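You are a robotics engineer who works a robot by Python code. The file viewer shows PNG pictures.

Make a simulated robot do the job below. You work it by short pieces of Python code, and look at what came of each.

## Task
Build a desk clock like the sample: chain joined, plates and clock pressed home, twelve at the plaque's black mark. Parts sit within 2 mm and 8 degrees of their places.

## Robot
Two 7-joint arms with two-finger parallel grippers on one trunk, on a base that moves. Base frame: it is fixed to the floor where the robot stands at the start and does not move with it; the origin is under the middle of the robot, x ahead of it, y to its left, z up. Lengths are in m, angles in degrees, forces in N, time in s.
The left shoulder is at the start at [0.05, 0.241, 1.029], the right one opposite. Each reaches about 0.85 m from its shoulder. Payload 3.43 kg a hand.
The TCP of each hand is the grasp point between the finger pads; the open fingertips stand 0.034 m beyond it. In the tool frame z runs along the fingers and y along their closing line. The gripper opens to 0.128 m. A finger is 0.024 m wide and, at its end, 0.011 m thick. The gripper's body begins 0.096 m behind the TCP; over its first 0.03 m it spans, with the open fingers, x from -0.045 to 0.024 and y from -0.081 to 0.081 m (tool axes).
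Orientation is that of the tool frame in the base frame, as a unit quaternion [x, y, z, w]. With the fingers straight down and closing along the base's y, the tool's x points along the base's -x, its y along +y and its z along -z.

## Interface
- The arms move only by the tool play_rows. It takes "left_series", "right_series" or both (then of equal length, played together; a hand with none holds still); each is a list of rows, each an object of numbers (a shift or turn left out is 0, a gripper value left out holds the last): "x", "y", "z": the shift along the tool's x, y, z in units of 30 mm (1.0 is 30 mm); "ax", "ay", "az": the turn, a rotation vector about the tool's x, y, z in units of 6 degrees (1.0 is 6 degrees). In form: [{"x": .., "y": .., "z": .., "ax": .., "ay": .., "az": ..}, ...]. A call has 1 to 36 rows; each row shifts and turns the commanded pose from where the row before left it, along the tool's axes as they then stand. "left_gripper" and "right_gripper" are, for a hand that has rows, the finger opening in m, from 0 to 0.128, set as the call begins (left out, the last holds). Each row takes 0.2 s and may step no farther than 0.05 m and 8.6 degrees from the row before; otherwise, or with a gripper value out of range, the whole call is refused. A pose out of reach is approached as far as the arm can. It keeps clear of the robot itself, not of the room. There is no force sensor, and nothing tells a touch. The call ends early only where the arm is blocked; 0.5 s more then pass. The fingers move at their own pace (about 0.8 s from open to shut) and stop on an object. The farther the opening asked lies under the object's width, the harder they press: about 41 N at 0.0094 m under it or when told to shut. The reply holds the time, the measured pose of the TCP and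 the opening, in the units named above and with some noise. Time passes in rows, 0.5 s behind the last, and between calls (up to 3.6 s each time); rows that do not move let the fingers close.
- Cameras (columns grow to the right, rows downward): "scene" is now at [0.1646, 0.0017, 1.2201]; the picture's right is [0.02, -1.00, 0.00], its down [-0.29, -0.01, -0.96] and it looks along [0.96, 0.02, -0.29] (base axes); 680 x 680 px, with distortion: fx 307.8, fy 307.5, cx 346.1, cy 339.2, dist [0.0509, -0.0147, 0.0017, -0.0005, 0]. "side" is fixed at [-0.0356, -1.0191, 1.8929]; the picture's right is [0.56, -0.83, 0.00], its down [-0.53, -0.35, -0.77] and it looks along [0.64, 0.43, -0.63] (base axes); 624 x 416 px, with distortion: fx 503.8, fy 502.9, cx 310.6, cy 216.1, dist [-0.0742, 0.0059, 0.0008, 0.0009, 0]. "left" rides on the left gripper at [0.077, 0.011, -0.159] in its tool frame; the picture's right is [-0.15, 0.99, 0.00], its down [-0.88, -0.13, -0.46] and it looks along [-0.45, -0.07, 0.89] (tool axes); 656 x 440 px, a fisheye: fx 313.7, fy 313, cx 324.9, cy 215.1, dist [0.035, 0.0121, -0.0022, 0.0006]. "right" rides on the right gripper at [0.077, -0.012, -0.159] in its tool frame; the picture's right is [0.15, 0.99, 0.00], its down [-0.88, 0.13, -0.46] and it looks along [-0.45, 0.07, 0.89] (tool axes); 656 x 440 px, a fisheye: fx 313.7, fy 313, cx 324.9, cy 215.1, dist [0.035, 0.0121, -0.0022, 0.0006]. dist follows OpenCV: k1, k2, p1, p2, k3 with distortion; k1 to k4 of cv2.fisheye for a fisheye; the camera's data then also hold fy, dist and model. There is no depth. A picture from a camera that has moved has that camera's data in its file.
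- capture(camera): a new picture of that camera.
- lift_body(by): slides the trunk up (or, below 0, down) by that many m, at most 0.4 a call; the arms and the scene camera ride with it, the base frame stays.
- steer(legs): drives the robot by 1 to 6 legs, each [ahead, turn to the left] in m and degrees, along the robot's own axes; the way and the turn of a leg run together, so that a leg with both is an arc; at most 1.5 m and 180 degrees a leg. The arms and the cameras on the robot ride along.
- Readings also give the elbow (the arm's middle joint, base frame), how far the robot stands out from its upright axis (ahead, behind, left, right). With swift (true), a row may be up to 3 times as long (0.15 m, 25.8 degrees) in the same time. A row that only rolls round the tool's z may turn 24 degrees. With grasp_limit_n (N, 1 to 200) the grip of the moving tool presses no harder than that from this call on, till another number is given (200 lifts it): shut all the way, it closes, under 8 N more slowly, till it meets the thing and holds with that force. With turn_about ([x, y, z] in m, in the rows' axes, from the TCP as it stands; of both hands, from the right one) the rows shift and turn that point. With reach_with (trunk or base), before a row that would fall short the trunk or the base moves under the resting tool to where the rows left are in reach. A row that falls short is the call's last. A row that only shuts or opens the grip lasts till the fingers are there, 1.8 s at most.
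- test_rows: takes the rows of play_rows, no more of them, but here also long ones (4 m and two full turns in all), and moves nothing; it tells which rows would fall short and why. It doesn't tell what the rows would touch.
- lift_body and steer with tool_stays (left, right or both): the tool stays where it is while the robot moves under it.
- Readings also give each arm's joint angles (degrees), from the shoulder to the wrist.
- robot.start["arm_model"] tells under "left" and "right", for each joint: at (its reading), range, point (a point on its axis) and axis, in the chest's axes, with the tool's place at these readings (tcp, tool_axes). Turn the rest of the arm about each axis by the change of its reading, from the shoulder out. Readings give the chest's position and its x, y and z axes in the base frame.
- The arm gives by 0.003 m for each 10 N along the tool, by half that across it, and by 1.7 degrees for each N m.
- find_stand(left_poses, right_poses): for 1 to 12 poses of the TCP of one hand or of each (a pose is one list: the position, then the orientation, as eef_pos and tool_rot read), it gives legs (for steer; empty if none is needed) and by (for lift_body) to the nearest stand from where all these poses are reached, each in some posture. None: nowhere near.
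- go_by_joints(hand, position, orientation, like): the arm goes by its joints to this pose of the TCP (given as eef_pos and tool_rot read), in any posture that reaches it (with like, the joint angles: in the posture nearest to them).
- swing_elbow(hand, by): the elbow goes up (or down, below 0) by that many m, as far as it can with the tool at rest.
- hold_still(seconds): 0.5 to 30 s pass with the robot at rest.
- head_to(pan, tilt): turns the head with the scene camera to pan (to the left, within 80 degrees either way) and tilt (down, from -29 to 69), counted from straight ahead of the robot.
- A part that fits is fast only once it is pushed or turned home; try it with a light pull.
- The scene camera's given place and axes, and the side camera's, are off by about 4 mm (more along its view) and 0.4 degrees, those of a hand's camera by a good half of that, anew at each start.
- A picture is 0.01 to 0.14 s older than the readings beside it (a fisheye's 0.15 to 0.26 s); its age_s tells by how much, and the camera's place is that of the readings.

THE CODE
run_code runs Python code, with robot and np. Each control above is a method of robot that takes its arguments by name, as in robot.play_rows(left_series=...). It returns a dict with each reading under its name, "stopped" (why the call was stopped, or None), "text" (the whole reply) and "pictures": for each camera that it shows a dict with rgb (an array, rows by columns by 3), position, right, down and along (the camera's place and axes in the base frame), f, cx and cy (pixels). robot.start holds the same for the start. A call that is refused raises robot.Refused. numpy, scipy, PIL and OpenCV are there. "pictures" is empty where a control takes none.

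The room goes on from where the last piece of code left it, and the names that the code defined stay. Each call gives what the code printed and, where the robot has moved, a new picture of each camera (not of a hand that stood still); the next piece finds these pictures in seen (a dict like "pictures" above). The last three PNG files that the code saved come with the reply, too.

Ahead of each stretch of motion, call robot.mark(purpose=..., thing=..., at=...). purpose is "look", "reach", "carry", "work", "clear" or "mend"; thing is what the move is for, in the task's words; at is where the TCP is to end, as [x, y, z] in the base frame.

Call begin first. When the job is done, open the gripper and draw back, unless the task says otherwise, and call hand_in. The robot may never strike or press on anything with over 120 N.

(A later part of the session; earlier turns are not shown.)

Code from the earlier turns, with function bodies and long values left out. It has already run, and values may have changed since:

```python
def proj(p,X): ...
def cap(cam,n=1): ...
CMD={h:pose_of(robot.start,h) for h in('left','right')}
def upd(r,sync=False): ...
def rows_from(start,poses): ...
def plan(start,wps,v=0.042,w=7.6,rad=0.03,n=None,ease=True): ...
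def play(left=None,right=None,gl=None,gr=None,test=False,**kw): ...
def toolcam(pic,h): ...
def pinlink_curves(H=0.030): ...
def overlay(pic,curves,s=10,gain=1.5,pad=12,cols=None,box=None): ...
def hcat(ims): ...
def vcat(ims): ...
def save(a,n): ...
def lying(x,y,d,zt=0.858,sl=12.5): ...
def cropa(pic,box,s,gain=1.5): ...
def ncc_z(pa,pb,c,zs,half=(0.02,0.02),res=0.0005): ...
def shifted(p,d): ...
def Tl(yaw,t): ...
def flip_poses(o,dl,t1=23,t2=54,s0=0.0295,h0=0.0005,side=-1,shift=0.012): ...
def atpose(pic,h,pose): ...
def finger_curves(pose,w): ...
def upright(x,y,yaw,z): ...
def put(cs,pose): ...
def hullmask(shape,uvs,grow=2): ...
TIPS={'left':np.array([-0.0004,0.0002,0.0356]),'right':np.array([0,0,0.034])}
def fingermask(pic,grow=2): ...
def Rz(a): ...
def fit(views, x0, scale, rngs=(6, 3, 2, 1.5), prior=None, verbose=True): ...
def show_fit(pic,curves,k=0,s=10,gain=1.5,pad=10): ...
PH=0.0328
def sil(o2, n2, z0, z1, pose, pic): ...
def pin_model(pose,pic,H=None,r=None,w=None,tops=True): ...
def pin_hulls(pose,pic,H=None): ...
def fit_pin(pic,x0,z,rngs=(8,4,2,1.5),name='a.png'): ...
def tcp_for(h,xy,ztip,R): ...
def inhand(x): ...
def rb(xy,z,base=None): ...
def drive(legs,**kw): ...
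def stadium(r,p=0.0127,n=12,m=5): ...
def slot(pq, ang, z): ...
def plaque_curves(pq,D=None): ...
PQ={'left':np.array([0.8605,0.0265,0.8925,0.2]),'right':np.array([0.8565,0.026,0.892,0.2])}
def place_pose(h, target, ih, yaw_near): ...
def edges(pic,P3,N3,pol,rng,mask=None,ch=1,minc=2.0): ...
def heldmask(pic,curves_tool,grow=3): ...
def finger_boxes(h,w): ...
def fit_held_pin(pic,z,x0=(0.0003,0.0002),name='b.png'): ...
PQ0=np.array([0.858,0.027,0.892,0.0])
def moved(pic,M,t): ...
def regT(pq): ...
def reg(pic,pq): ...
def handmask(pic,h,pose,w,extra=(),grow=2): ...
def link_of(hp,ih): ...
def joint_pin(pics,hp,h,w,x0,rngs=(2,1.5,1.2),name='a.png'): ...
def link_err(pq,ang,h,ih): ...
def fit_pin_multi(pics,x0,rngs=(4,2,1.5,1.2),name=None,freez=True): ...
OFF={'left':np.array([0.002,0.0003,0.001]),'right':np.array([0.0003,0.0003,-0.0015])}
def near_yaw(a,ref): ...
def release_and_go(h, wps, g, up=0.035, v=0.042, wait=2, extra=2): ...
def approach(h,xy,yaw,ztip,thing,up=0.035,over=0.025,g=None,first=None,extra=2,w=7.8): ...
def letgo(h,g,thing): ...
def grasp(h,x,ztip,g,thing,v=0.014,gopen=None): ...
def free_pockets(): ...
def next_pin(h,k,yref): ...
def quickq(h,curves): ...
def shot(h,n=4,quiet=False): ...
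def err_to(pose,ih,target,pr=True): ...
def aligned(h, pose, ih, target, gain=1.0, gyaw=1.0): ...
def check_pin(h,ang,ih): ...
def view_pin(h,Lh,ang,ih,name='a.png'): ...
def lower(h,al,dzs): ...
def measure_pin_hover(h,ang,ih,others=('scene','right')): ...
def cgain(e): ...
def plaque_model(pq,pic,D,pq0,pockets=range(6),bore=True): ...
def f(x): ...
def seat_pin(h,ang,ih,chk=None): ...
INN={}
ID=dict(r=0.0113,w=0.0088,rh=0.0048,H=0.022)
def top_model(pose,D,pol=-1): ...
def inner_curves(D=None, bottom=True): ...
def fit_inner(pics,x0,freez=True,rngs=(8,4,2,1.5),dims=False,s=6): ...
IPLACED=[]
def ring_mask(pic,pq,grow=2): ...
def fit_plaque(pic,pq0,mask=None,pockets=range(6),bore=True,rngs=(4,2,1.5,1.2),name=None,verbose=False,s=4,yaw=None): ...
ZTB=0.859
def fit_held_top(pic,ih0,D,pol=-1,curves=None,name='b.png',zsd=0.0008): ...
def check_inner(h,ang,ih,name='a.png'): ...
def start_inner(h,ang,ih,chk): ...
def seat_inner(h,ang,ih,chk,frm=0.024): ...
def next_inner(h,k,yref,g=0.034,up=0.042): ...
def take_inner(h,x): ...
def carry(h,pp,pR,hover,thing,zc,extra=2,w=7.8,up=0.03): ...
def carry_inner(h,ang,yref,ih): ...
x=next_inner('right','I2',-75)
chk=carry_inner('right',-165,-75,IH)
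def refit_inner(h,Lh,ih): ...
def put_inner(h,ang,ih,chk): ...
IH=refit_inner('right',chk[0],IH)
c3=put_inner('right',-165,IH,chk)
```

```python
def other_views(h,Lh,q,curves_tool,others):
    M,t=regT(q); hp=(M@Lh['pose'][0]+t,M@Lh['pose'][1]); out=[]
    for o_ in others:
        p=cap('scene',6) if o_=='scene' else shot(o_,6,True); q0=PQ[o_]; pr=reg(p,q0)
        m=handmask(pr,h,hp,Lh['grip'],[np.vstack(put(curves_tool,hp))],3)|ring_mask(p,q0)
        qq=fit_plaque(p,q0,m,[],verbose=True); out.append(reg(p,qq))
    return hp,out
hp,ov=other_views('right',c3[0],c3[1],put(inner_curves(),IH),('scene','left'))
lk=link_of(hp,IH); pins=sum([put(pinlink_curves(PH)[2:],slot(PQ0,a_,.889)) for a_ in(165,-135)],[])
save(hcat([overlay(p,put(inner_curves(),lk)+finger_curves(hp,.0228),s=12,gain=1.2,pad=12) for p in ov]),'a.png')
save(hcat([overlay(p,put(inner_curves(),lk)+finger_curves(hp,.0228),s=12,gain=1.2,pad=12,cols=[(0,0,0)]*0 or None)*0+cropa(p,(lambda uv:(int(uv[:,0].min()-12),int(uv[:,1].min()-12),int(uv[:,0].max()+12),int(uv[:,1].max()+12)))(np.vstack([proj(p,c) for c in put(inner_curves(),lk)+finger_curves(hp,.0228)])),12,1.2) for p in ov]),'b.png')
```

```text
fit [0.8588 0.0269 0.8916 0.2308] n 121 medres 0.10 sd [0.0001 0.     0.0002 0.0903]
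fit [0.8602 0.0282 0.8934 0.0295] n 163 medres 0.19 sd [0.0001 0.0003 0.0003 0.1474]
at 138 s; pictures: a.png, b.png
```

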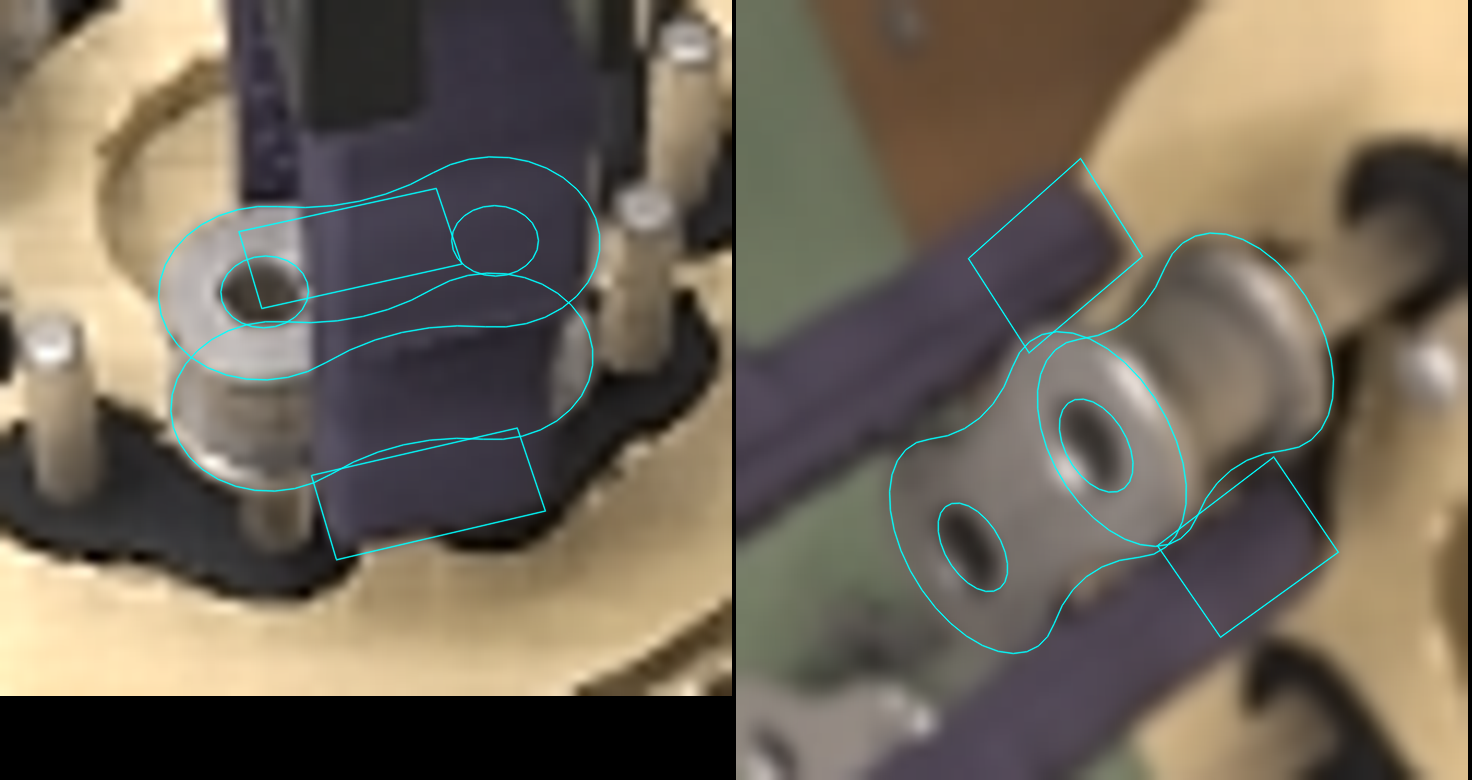

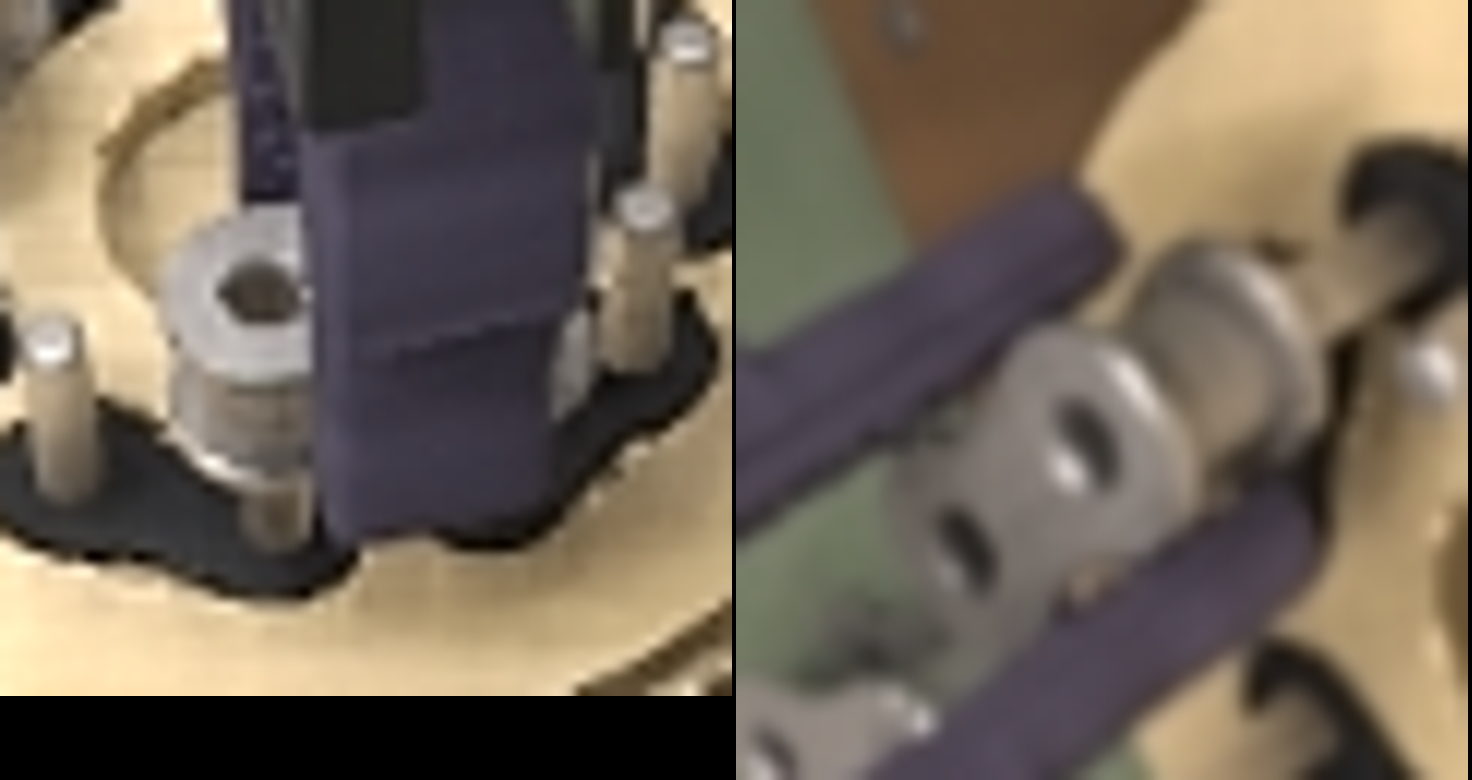

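```python
IH=inhand([0.0002,0.0012,0.0165,0])
al=aligned('right',c3[0]['pose'],IH,c3[2],0.5,0.5); lower('right',al,[0.024,0.021,0.021,0.021])
c4=check_inner('right',-165,IH)
if c4[3][0][2]<23: c5=seat_inner('right',-165,IH,c4,frm=0.018); IH2=refit_inner('right',c5[0],IH)
```

```text
shot 64 cmd [0.8145 0.0141 0.9487] cam-cmd [-0.4 -0.9 -0.2] [0.04 0.09 0.2 ] read-cmd [ 0.1 -0.2 -1.2] [ 0.18 -0.14  0.21] grip 0.0228
fit [0.8617 0.0276 0.8906 0.2588] n 176 medres 0.22 sd [0.0001 0.0001 0.0001 0.0828]
  part vs place: along 0.33, inward -0.57, up 19.60 mm, turn 0.26; tilt [0.06 0.07]
shot 65 cmd [0.8147 0.0143 0.9285] cam-cmd [0.8 0.2 0.6] [ 0.13  0.08 -0.12] read-cmd [0.9 0.2 1. ] [ 0.25 -0.05 -0.07] grip 0.0228
fit [0.8613 0.0271 0.8904 0.1853] n 165 medres 0.21 sd [0.0001 0.     0.0001 0.0752]
  part vs place: along -0.10, inward 0.25, up -0.39 mm, turn -0.12; tilt [0.14 0.04]
fit [0.0006 0.001  0.0156] n 90 medres 0.31 sd [0.0004 0.0001 0.0008]
at 141 s; pictures: scene, right, side, a.png, c.png, b.png
```

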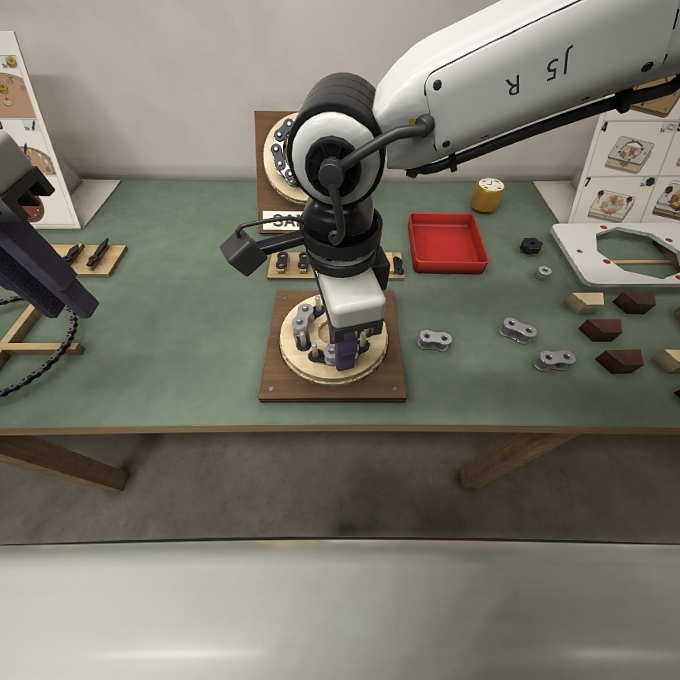

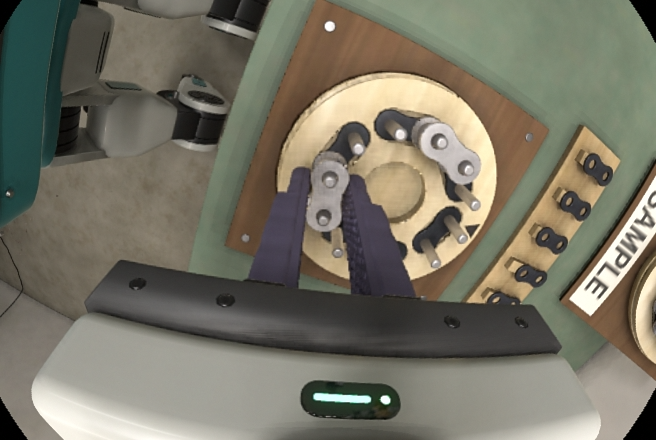

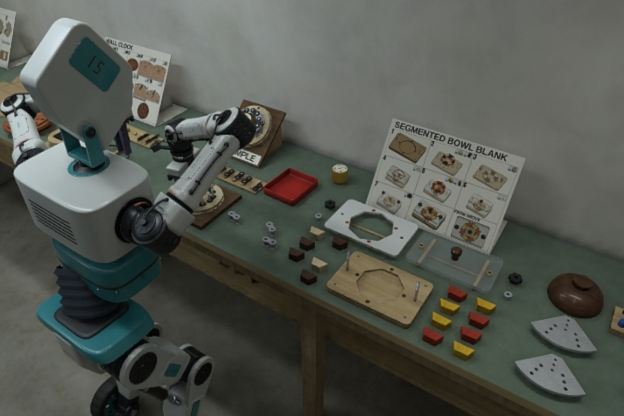

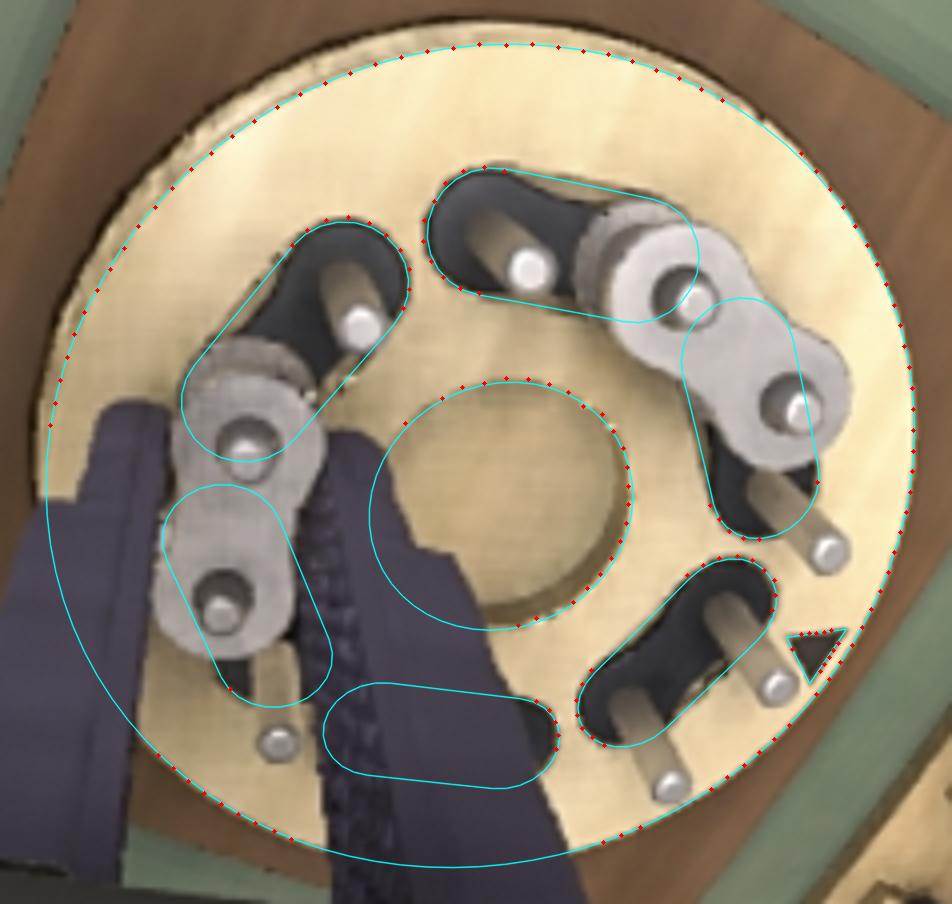

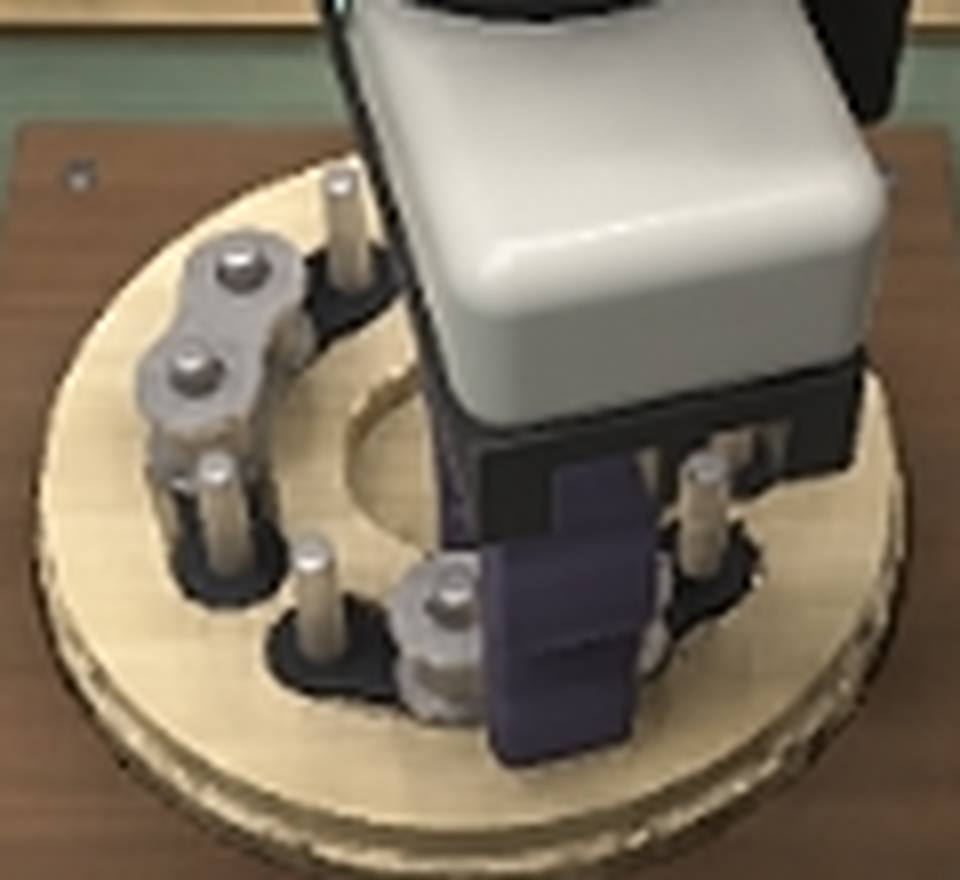

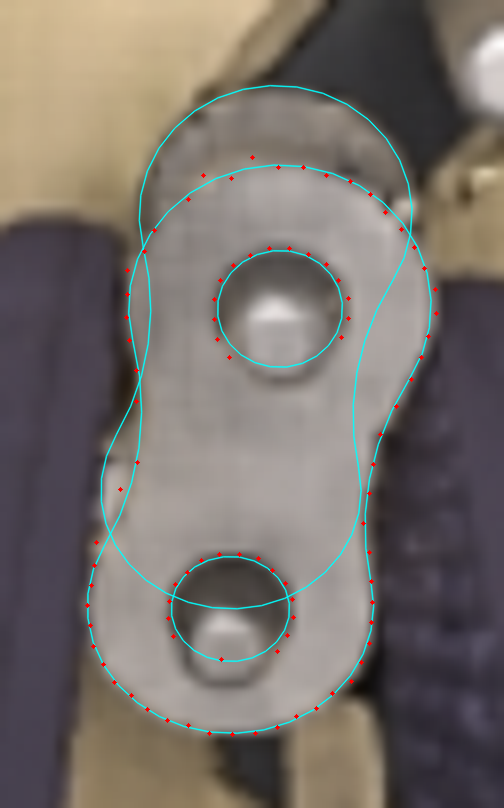

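```python
IPLACED.append(-165)
def take_inner(h,x):
    zt=(x[3]-ID['H']+ZTB+OFF[h][2])/2
    w=grasp(h,x,zt+0.001,0.011,'inner link'); upd(robot.hold_still(seconds=0.5)); Lb=shot(h,quiet=True)
    T=toolcam(Lb,h); xi=fit([(T,lambda x,p:top_model(inhand(list(x)+[0]),ID),None)],[TIPS[h][0],TIPS[h][1],TIPS[h][2]+0.001-ID['H']],[.001]*3,(4,2,1.5,1.2),prior=[1,1,0.0005])
    save(show_fit(T,put(inner_curves(),inhand(list(xi)+[0])),s=8,gain=1.0),'b.png')
    return inhand(list(xi)+[0])
letgo('right',0.034,'inner link')
x=next_inner('right','I5',-87); IH=take_inner('right',x)
PQ['right']=np.array([0.8615,0.0273,0.8912,0.25])
chk=carry_inner('right',15,-75,IH)
if chk: IH2=refit_inner('right',chk[0],IH)
```

```text
shot 66 cmd [ 0.8236 -0.2932  0.9236] cam-cmd [-1.2  0.6 -0.8] [-0.06  0.2   0.06] read-cmd [ 0.3 -0.4 -1. ] [-0.08  0.08  0.13] grip 0.0343
fit [  0.8267  -0.2938 -87.3253   0.8812] n 102 medres 0.16 sd [0.     0.0001 0.1597 0.0003]
grip 0.023
fit [-0.0006  0.0011  0.014 ] n 102 medres 0.19 sd [0.0001 0.     0.0003]
shot 68 cmd [0.906  0.04   0.9617] cam-cmd [ 0.6 -0.5 -0.2] [ 0.   -0.02 -0.25] read-cmd [ 0.2 -1.  -0.2] [-0.07 -0.09 -0.14] grip 0.0229
fit [ 0.8612  0.0289  0.8914 -0.0734] n 145 medres 0.19 sd [0.0001 0.0001 0.0001 0.1519]
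  part vs place: along -1.39, inward 0.10, up 34.25 mm, turn 0.08; tilt [0.   0.02]
fit [0.0006 0.0008 0.0118] n 91 medres 0.33 sd [0.0004 0.0001 0.0008]
at 151 s; pictures: scene, right, side, c.png, a.png, b.png
```

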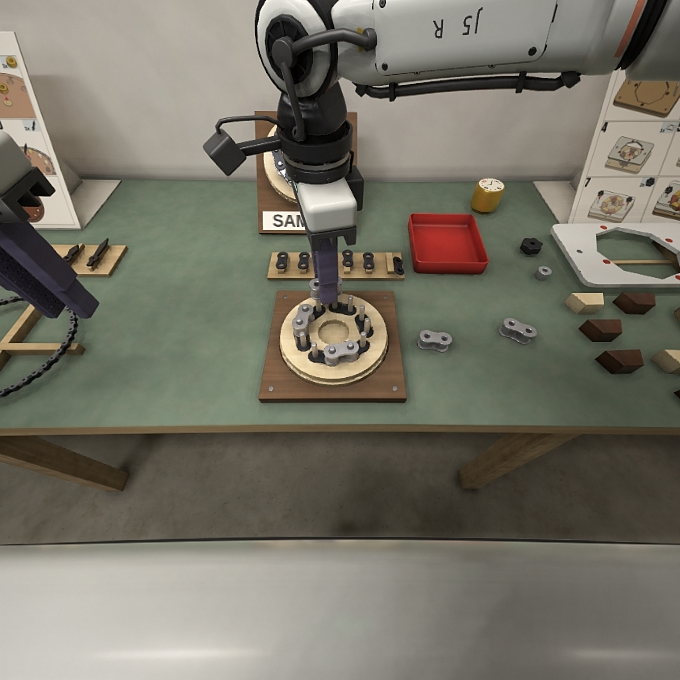

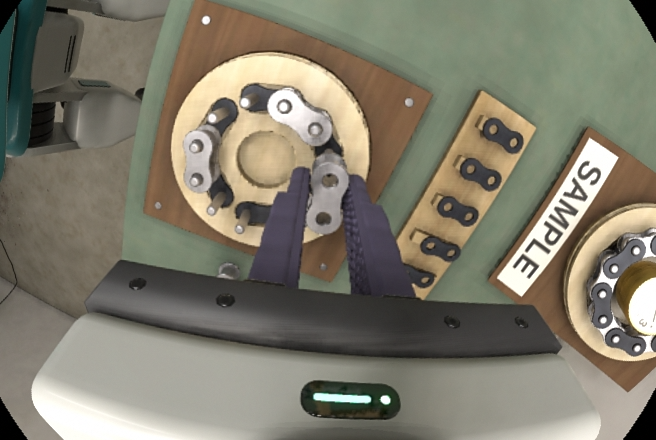

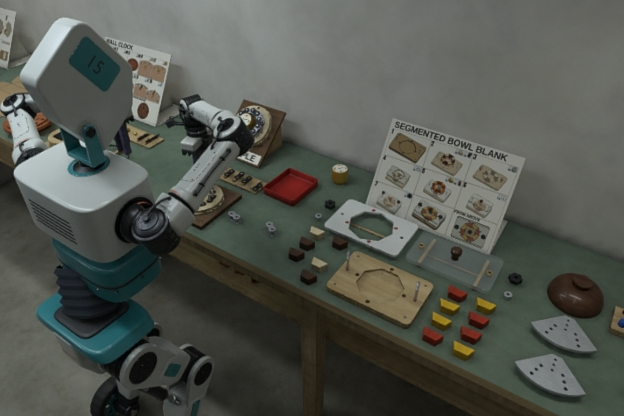

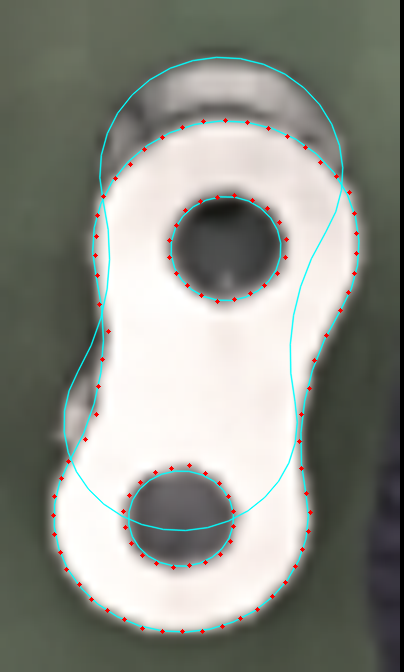

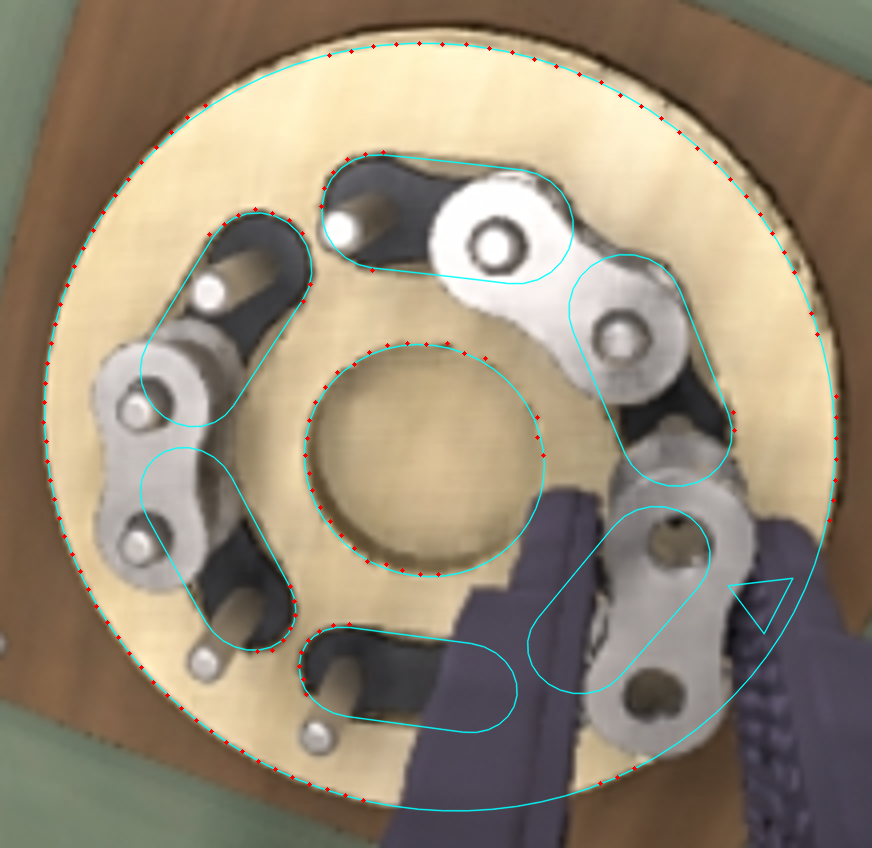

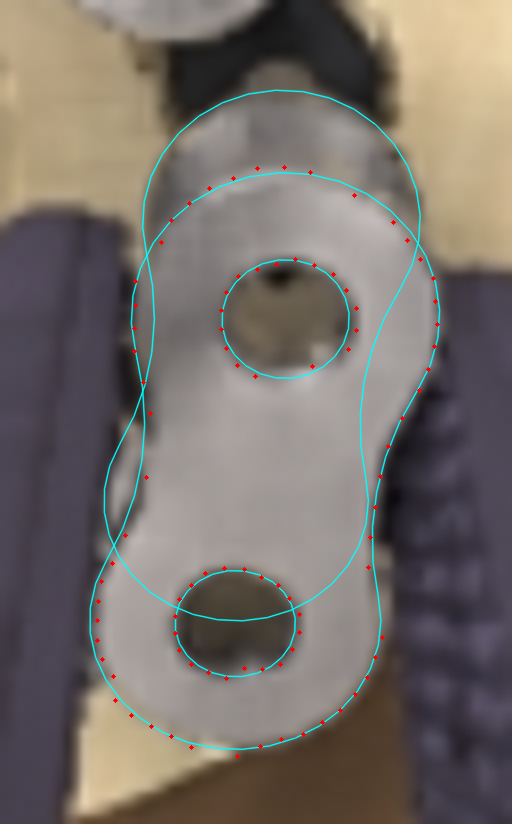

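```python
def start_inner(h,ang,ih,chk):
    Lh,q,tg,_=chk; d,a_=err_to(Lh['pose'],ih,tg)
    al=aligned(h,Lh['pose'],ih,tg,0.8); robot.mark(purpose='carry',thing='inner link onto two pins',at=[float(v) for v in al[0]])
    lower(h,al,[min(d[2]/1000,0.0325)-0.0005,0.030,0.0265,0.022,0.022,0.022])
    return check_inner(h,ang,ih)
def put_inner(h,ang,ih,chk):
    c2=start_inner(h,ang,ih,chk)
    if c2[3][0][2]>24.8: print('NOT ENTERING'); return c2
    return seat_inner(h,ang,ih,c2,frm=0.018)
IH=inhand([-0.0004,0.001,0.014,0])
c3=put_inner('right',15,IH,chk)
```

```text
part vs place: along -1.24, inward 0.19, up 34.29 mm, turn 0.08; tilt [0.   0.02]
shot 69 cmd [0.9059 0.041  0.9495] cam-cmd [1.  0.2 0.9] [ 0.03 -0.04 -0.19] read-cmd [ 1.5 -1.   1.2] [-0.07 -0.09 -0.06] grip 0.0229
fit [0.8608 0.0282 0.8901 0.0517] n 146 medres 0.20 sd [0.0001 0.0001 0.0001 0.1469]
  part vs place: along 0.25, inward -0.54, up 23.39 mm, turn -0.07; tilt [-0.02  0.05]
shot 70 cmd [0.9057 0.0408 0.9255] cam-cmd [ 1.  -0.9  0.1] [-0.23  0.12 -0.18] read-cmd [1.3 0.3 0.3] [-0.16 -0.02 -0.09] grip 0.0229
fit [ 0.8608  0.0273  0.89   -0.1694] n 141 medres 0.18 sd [0.     0.     0.0001 0.1168]
  part vs place: along 1.10, inward -0.47, up -0.50 mm, turn 0.19; tilt [ 0.19 -0.18]
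at 154 s; pictures: scene, right, side, a.png, c.png
```

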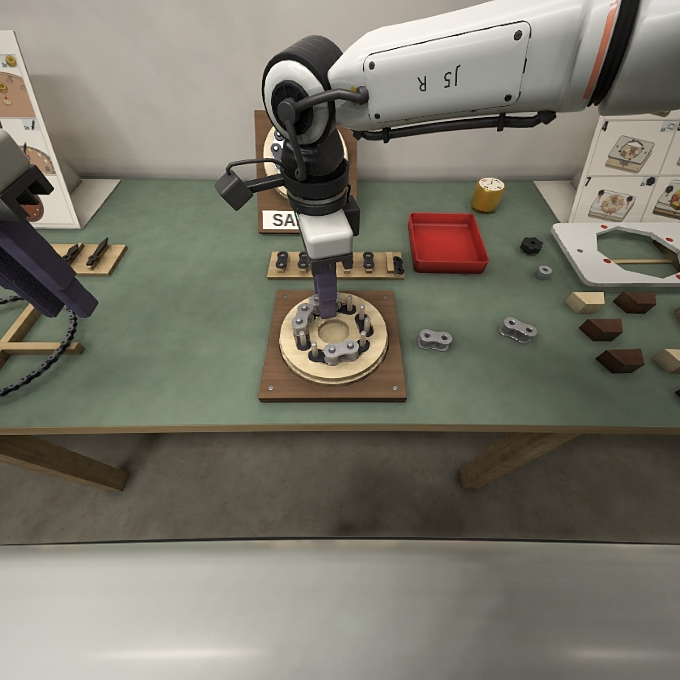

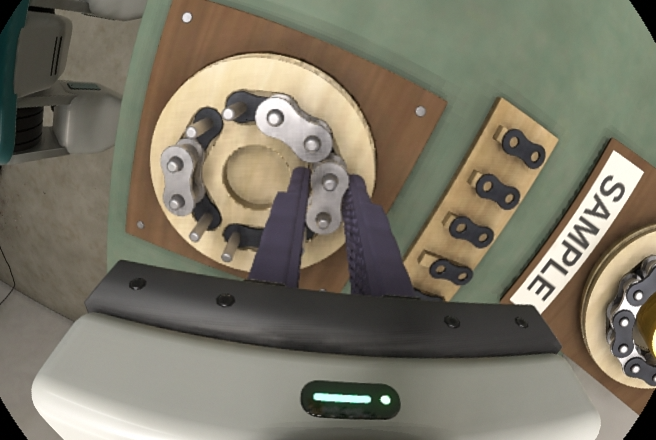

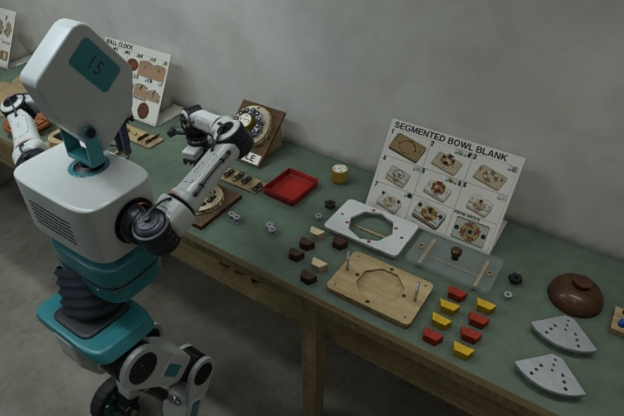

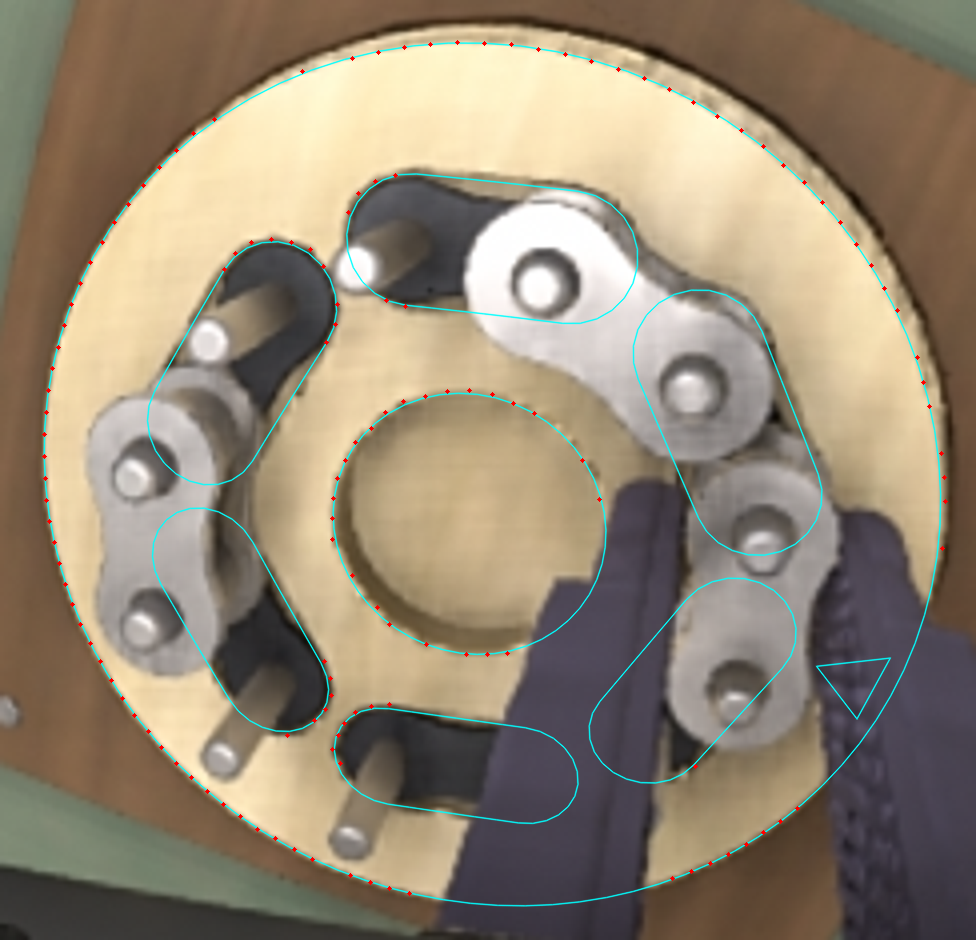

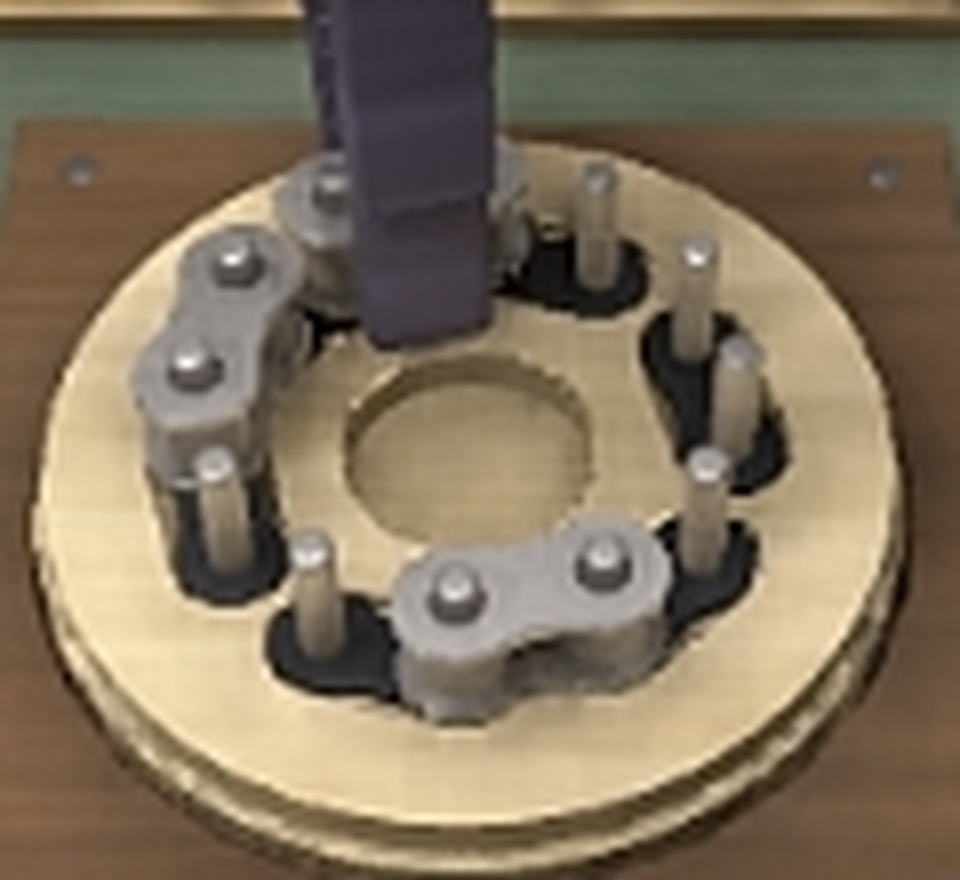

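```python
IPLACED.append(15)
OFF['right']=np.array([0.004,0.0,-0.0003])
letgo('right',0.034,'inner link')
x=next_inner('right','I4',-120); IH=take_inner('right',x)
PQ['right']=np.array([0.8612,0.028,0.8912,0.2])
chk=carry_inner('right',135,-135,IH)
```

```text
shot 71 cmd [ 0.8786 -0.2584  0.9236] cam-cmd [-0.5  2.  -1.7] [-0.05  0.33 -0.17] read-cmd [ 0.4  1.9 -1.5] [-0.11  0.2  -0.08] grip 0.0342
fit [   0.8794   -0.261  -123.3131    0.8816] n 102 medres 0.17 sd [0.0001 0.0001 0.1799 0.0003]
grip 0.023
fit [0.0015 0.001  0.0141] n 102 medres 0.34 sd [0.0003 0.0001 0.0006]
shot 73 cmd [0.8258 0.061  0.9618] cam-cmd [ 0.3 -0.4 -0.9] [0.27 0.04 0.15] read-cmd [ 1.3 -1.1  1.6] [ 0.15 -0.06  0.23] grip 0.0229
fit [0.8602 0.0276 0.8902 0.1245] n 158 medres 0.20 sd [0.0001 0.0001 0.0001 0.0845]
  part vs place: along -1.00, inward 0.39, up 35.54 mm, turn 0.23; tilt [0.16 0.21]
at 164 s; pictures: scene, right, side, c.png, a.png, b.png
```

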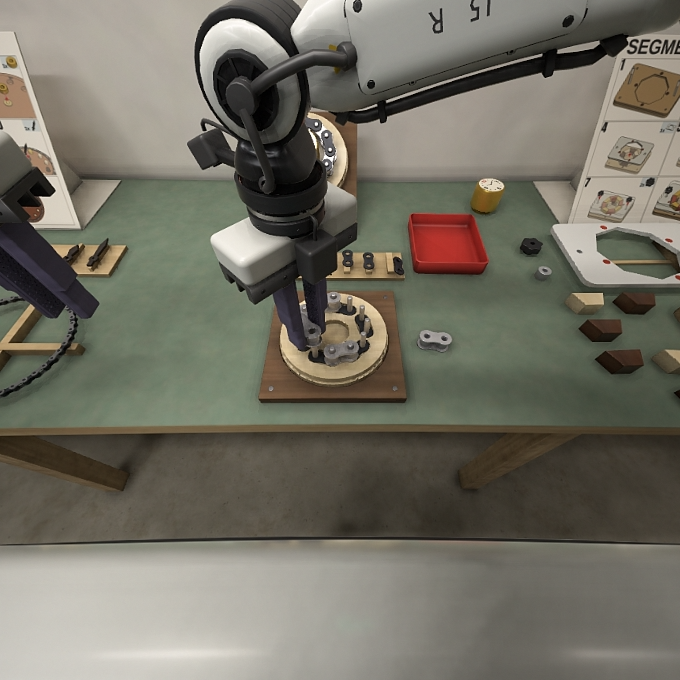

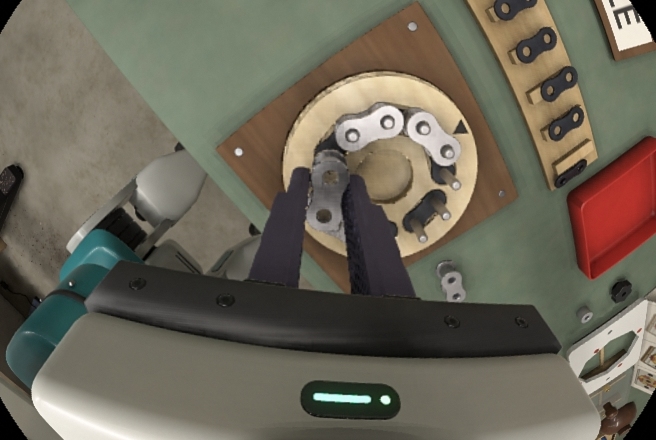

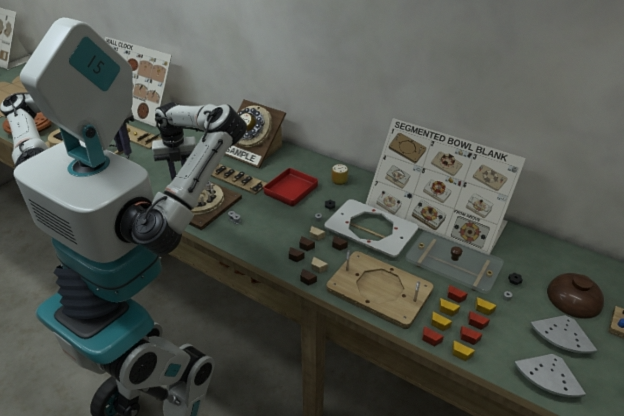

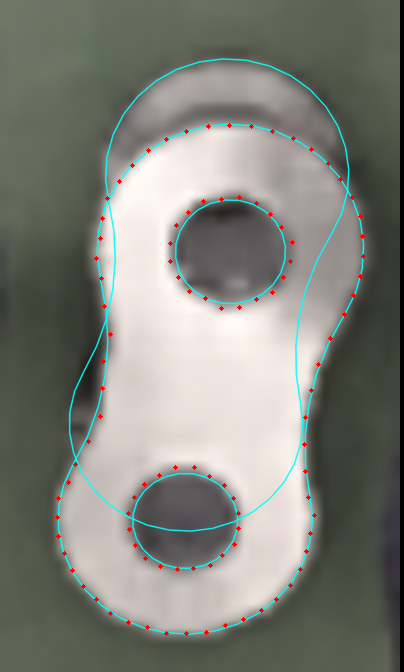

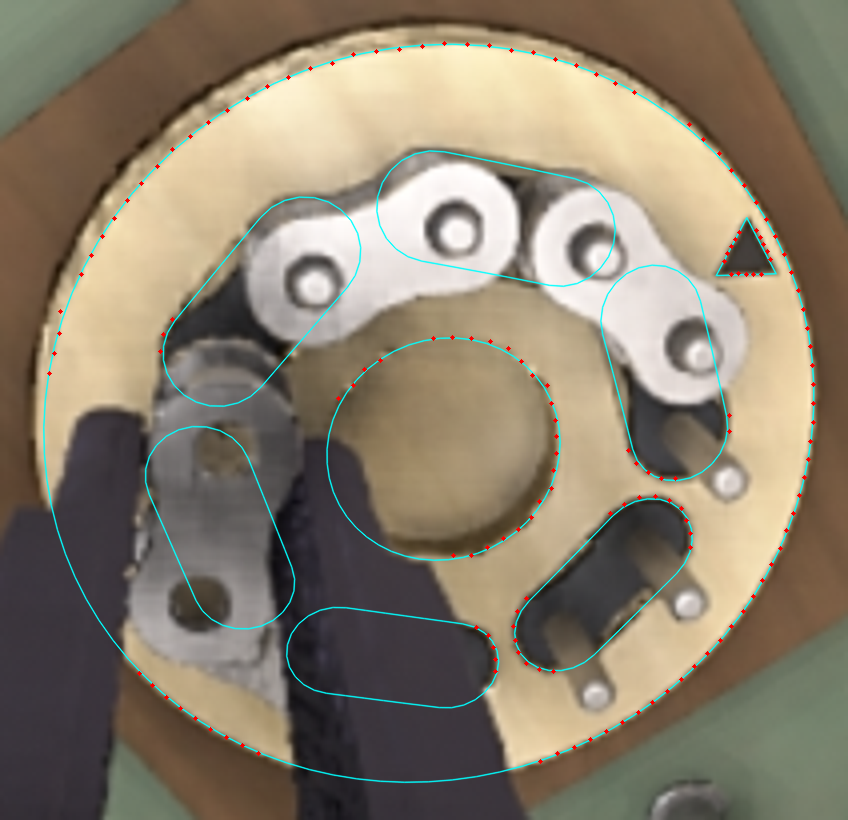

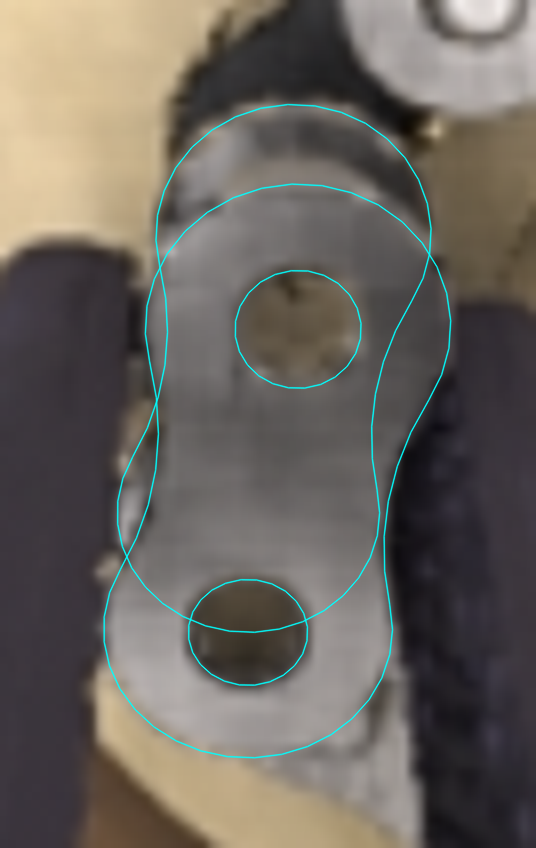

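```python
c3=put_inner('right',135,IH,chk)
```

```text
part vs place: along -1.00, inward 0.39, up 35.54 mm, turn 0.23; tilt [0.16 0.21]
shot 74 cmd [0.825  0.0607 0.9482] cam-cmd [ 0.1  0.2 -0.3] [ 0.23  0.11 -0.22] read-cmd [ 0.6 -0.9 -0.1] [0.11 0.04 0.06] grip 0.0229
fit [0.8603 0.0268 0.89   0.0758] n 154 medres 0.18 sd [0.0001 0.0001 0.0001 0.0764]
  part vs place: along -0.62, inward -0.54, up 22.19 mm, turn -0.32; tilt [0.08 0.24]
shot 75 cmd [0.825  0.0603 0.9254] cam-cmd [ 0.7 -0.6  2.4] [ 0.13  0.13 -0.21] read-cmd [-0.3  0.4  1.7] [ 0.11  0.04 -0.21] grip 0.0229
fit [0.8611 0.0267 0.8891 0.2369] n 150 medres 0.18 sd [0.     0.     0.0001 0.0703]
  part vs place: along 0.14, inward -0.90, up 0.27 mm, turn -0.31; tilt [0.   0.18]
at 167 s; pictures: scene, right, side, a.png, c.png
```

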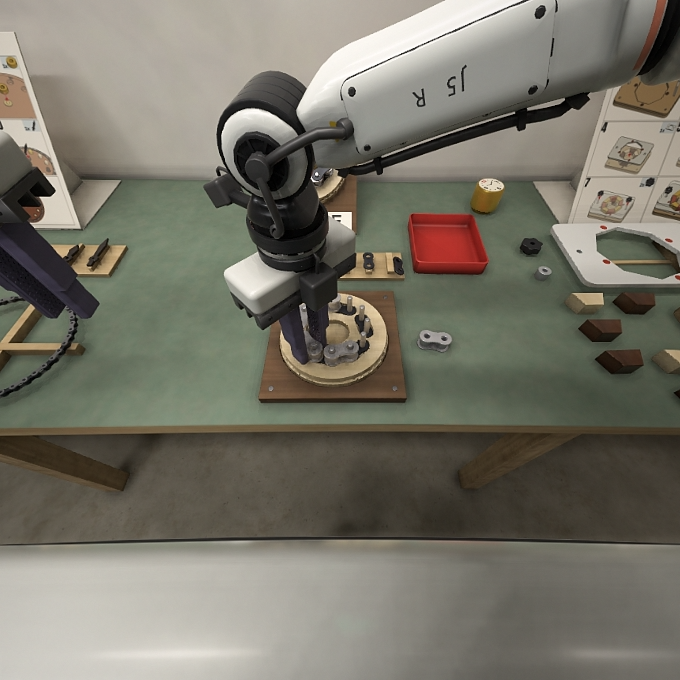

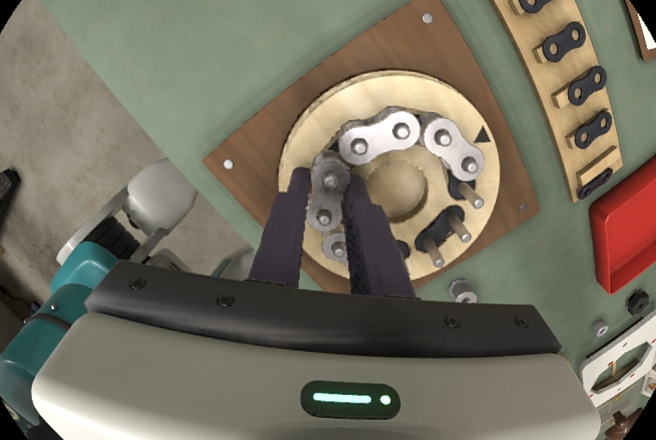

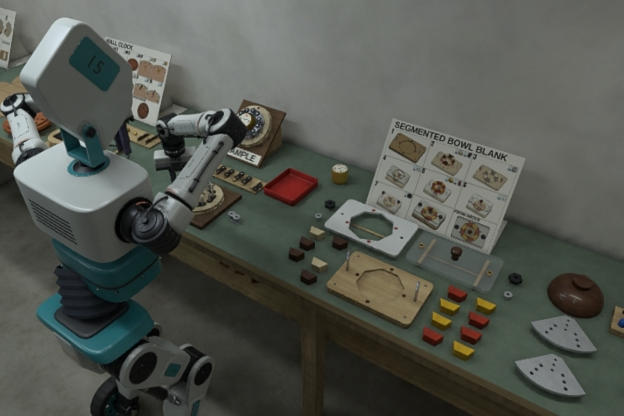

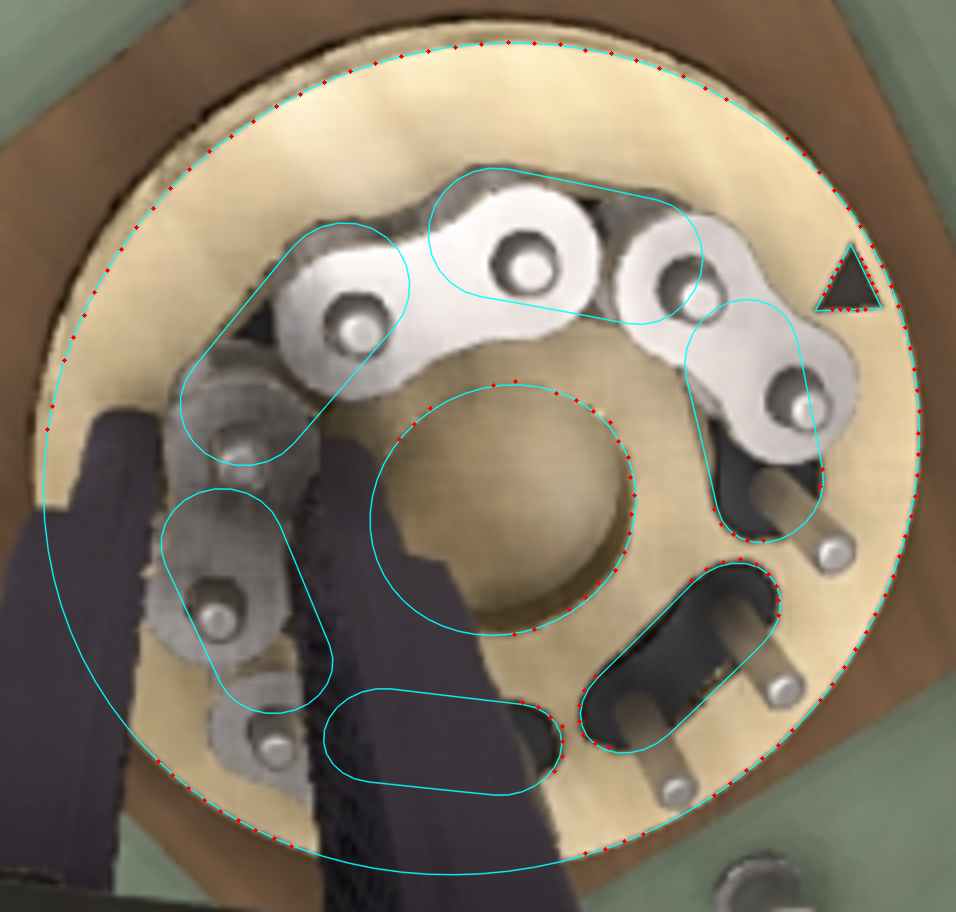

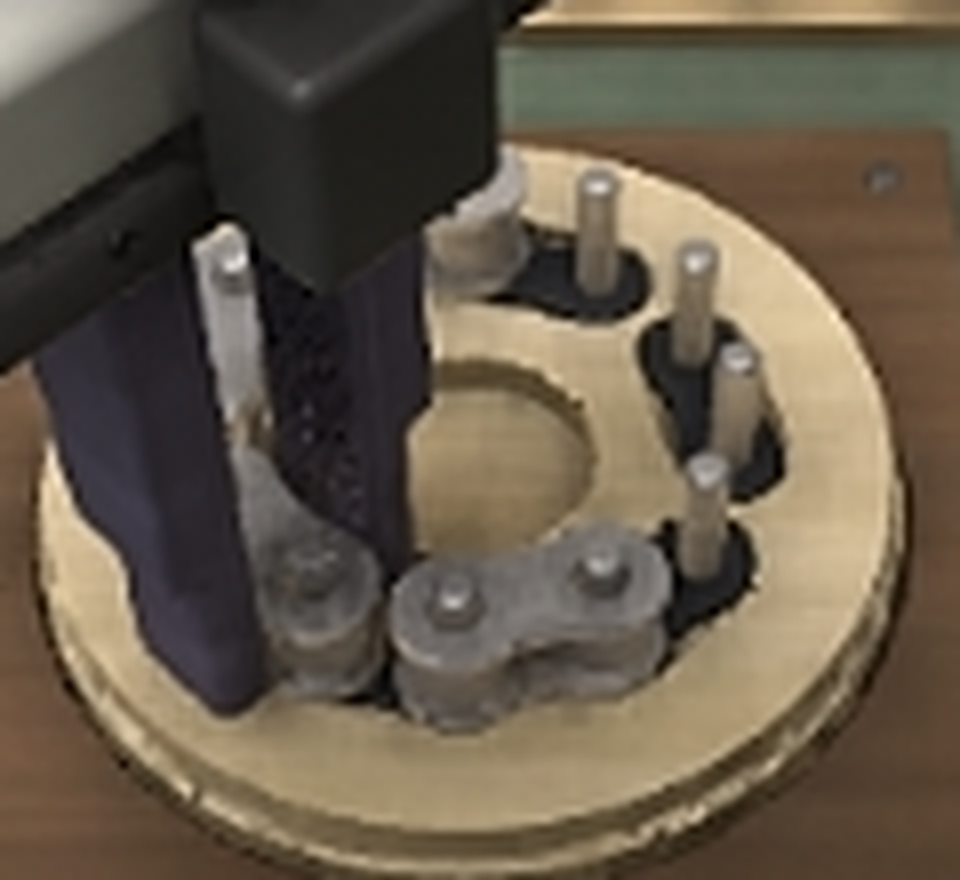

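```python
IPLACED.append(135)
OFF['right']=np.array([0.0035,-0.0005,-0.0003])
letgo('right',0.034,'inner link')
x=next_inner('right','I1',-100); IH=take_inner('right',x)
PQ['right']=np.array([0.8606,0.0273,0.8905,0.2])
chk=carry_inner('right',-45,-135,IH)
```

```text
shot 76 cmd [ 0.8585 -0.128   0.9236] cam-cmd [-0.8 -1.7  1. ] [ 0.01  0.28 -0.13] read-cmd [-0.2 -0.3  0.5] [ 0.01  0.16 -0.11] grip 0.0338
fit [   0.8597   -0.1265 -100.1399    0.879 ] n 102 medres 0.20 sd [0.     0.0002 0.2026 0.0005]
grip 0.0229
fit [0.0001 0.0009 0.0136] n 102 medres 0.28 sd [0.0002 0.0001 0.0005]
shot 78 cmd [ 0.8935 -0.0055  0.9606] cam-cmd [-0.6  0.2  0.5] [-0.02  0.3   0.04] read-cmd [-0.5 -0.6  0. ] [0.02 0.26 0.08] grip 0.0229
fit [0.8615 0.0267 0.8915 0.1565] n 129 medres 0.15 sd [0.     0.     0.0001 0.0816]
  part vs place: along -0.27, inward 1.10, up 33.46 mm, turn 0.09; tilt [ 0.23 -0.2 ]
at 175 s; pictures: scene, right, side, c.png, a.png, b.png
```

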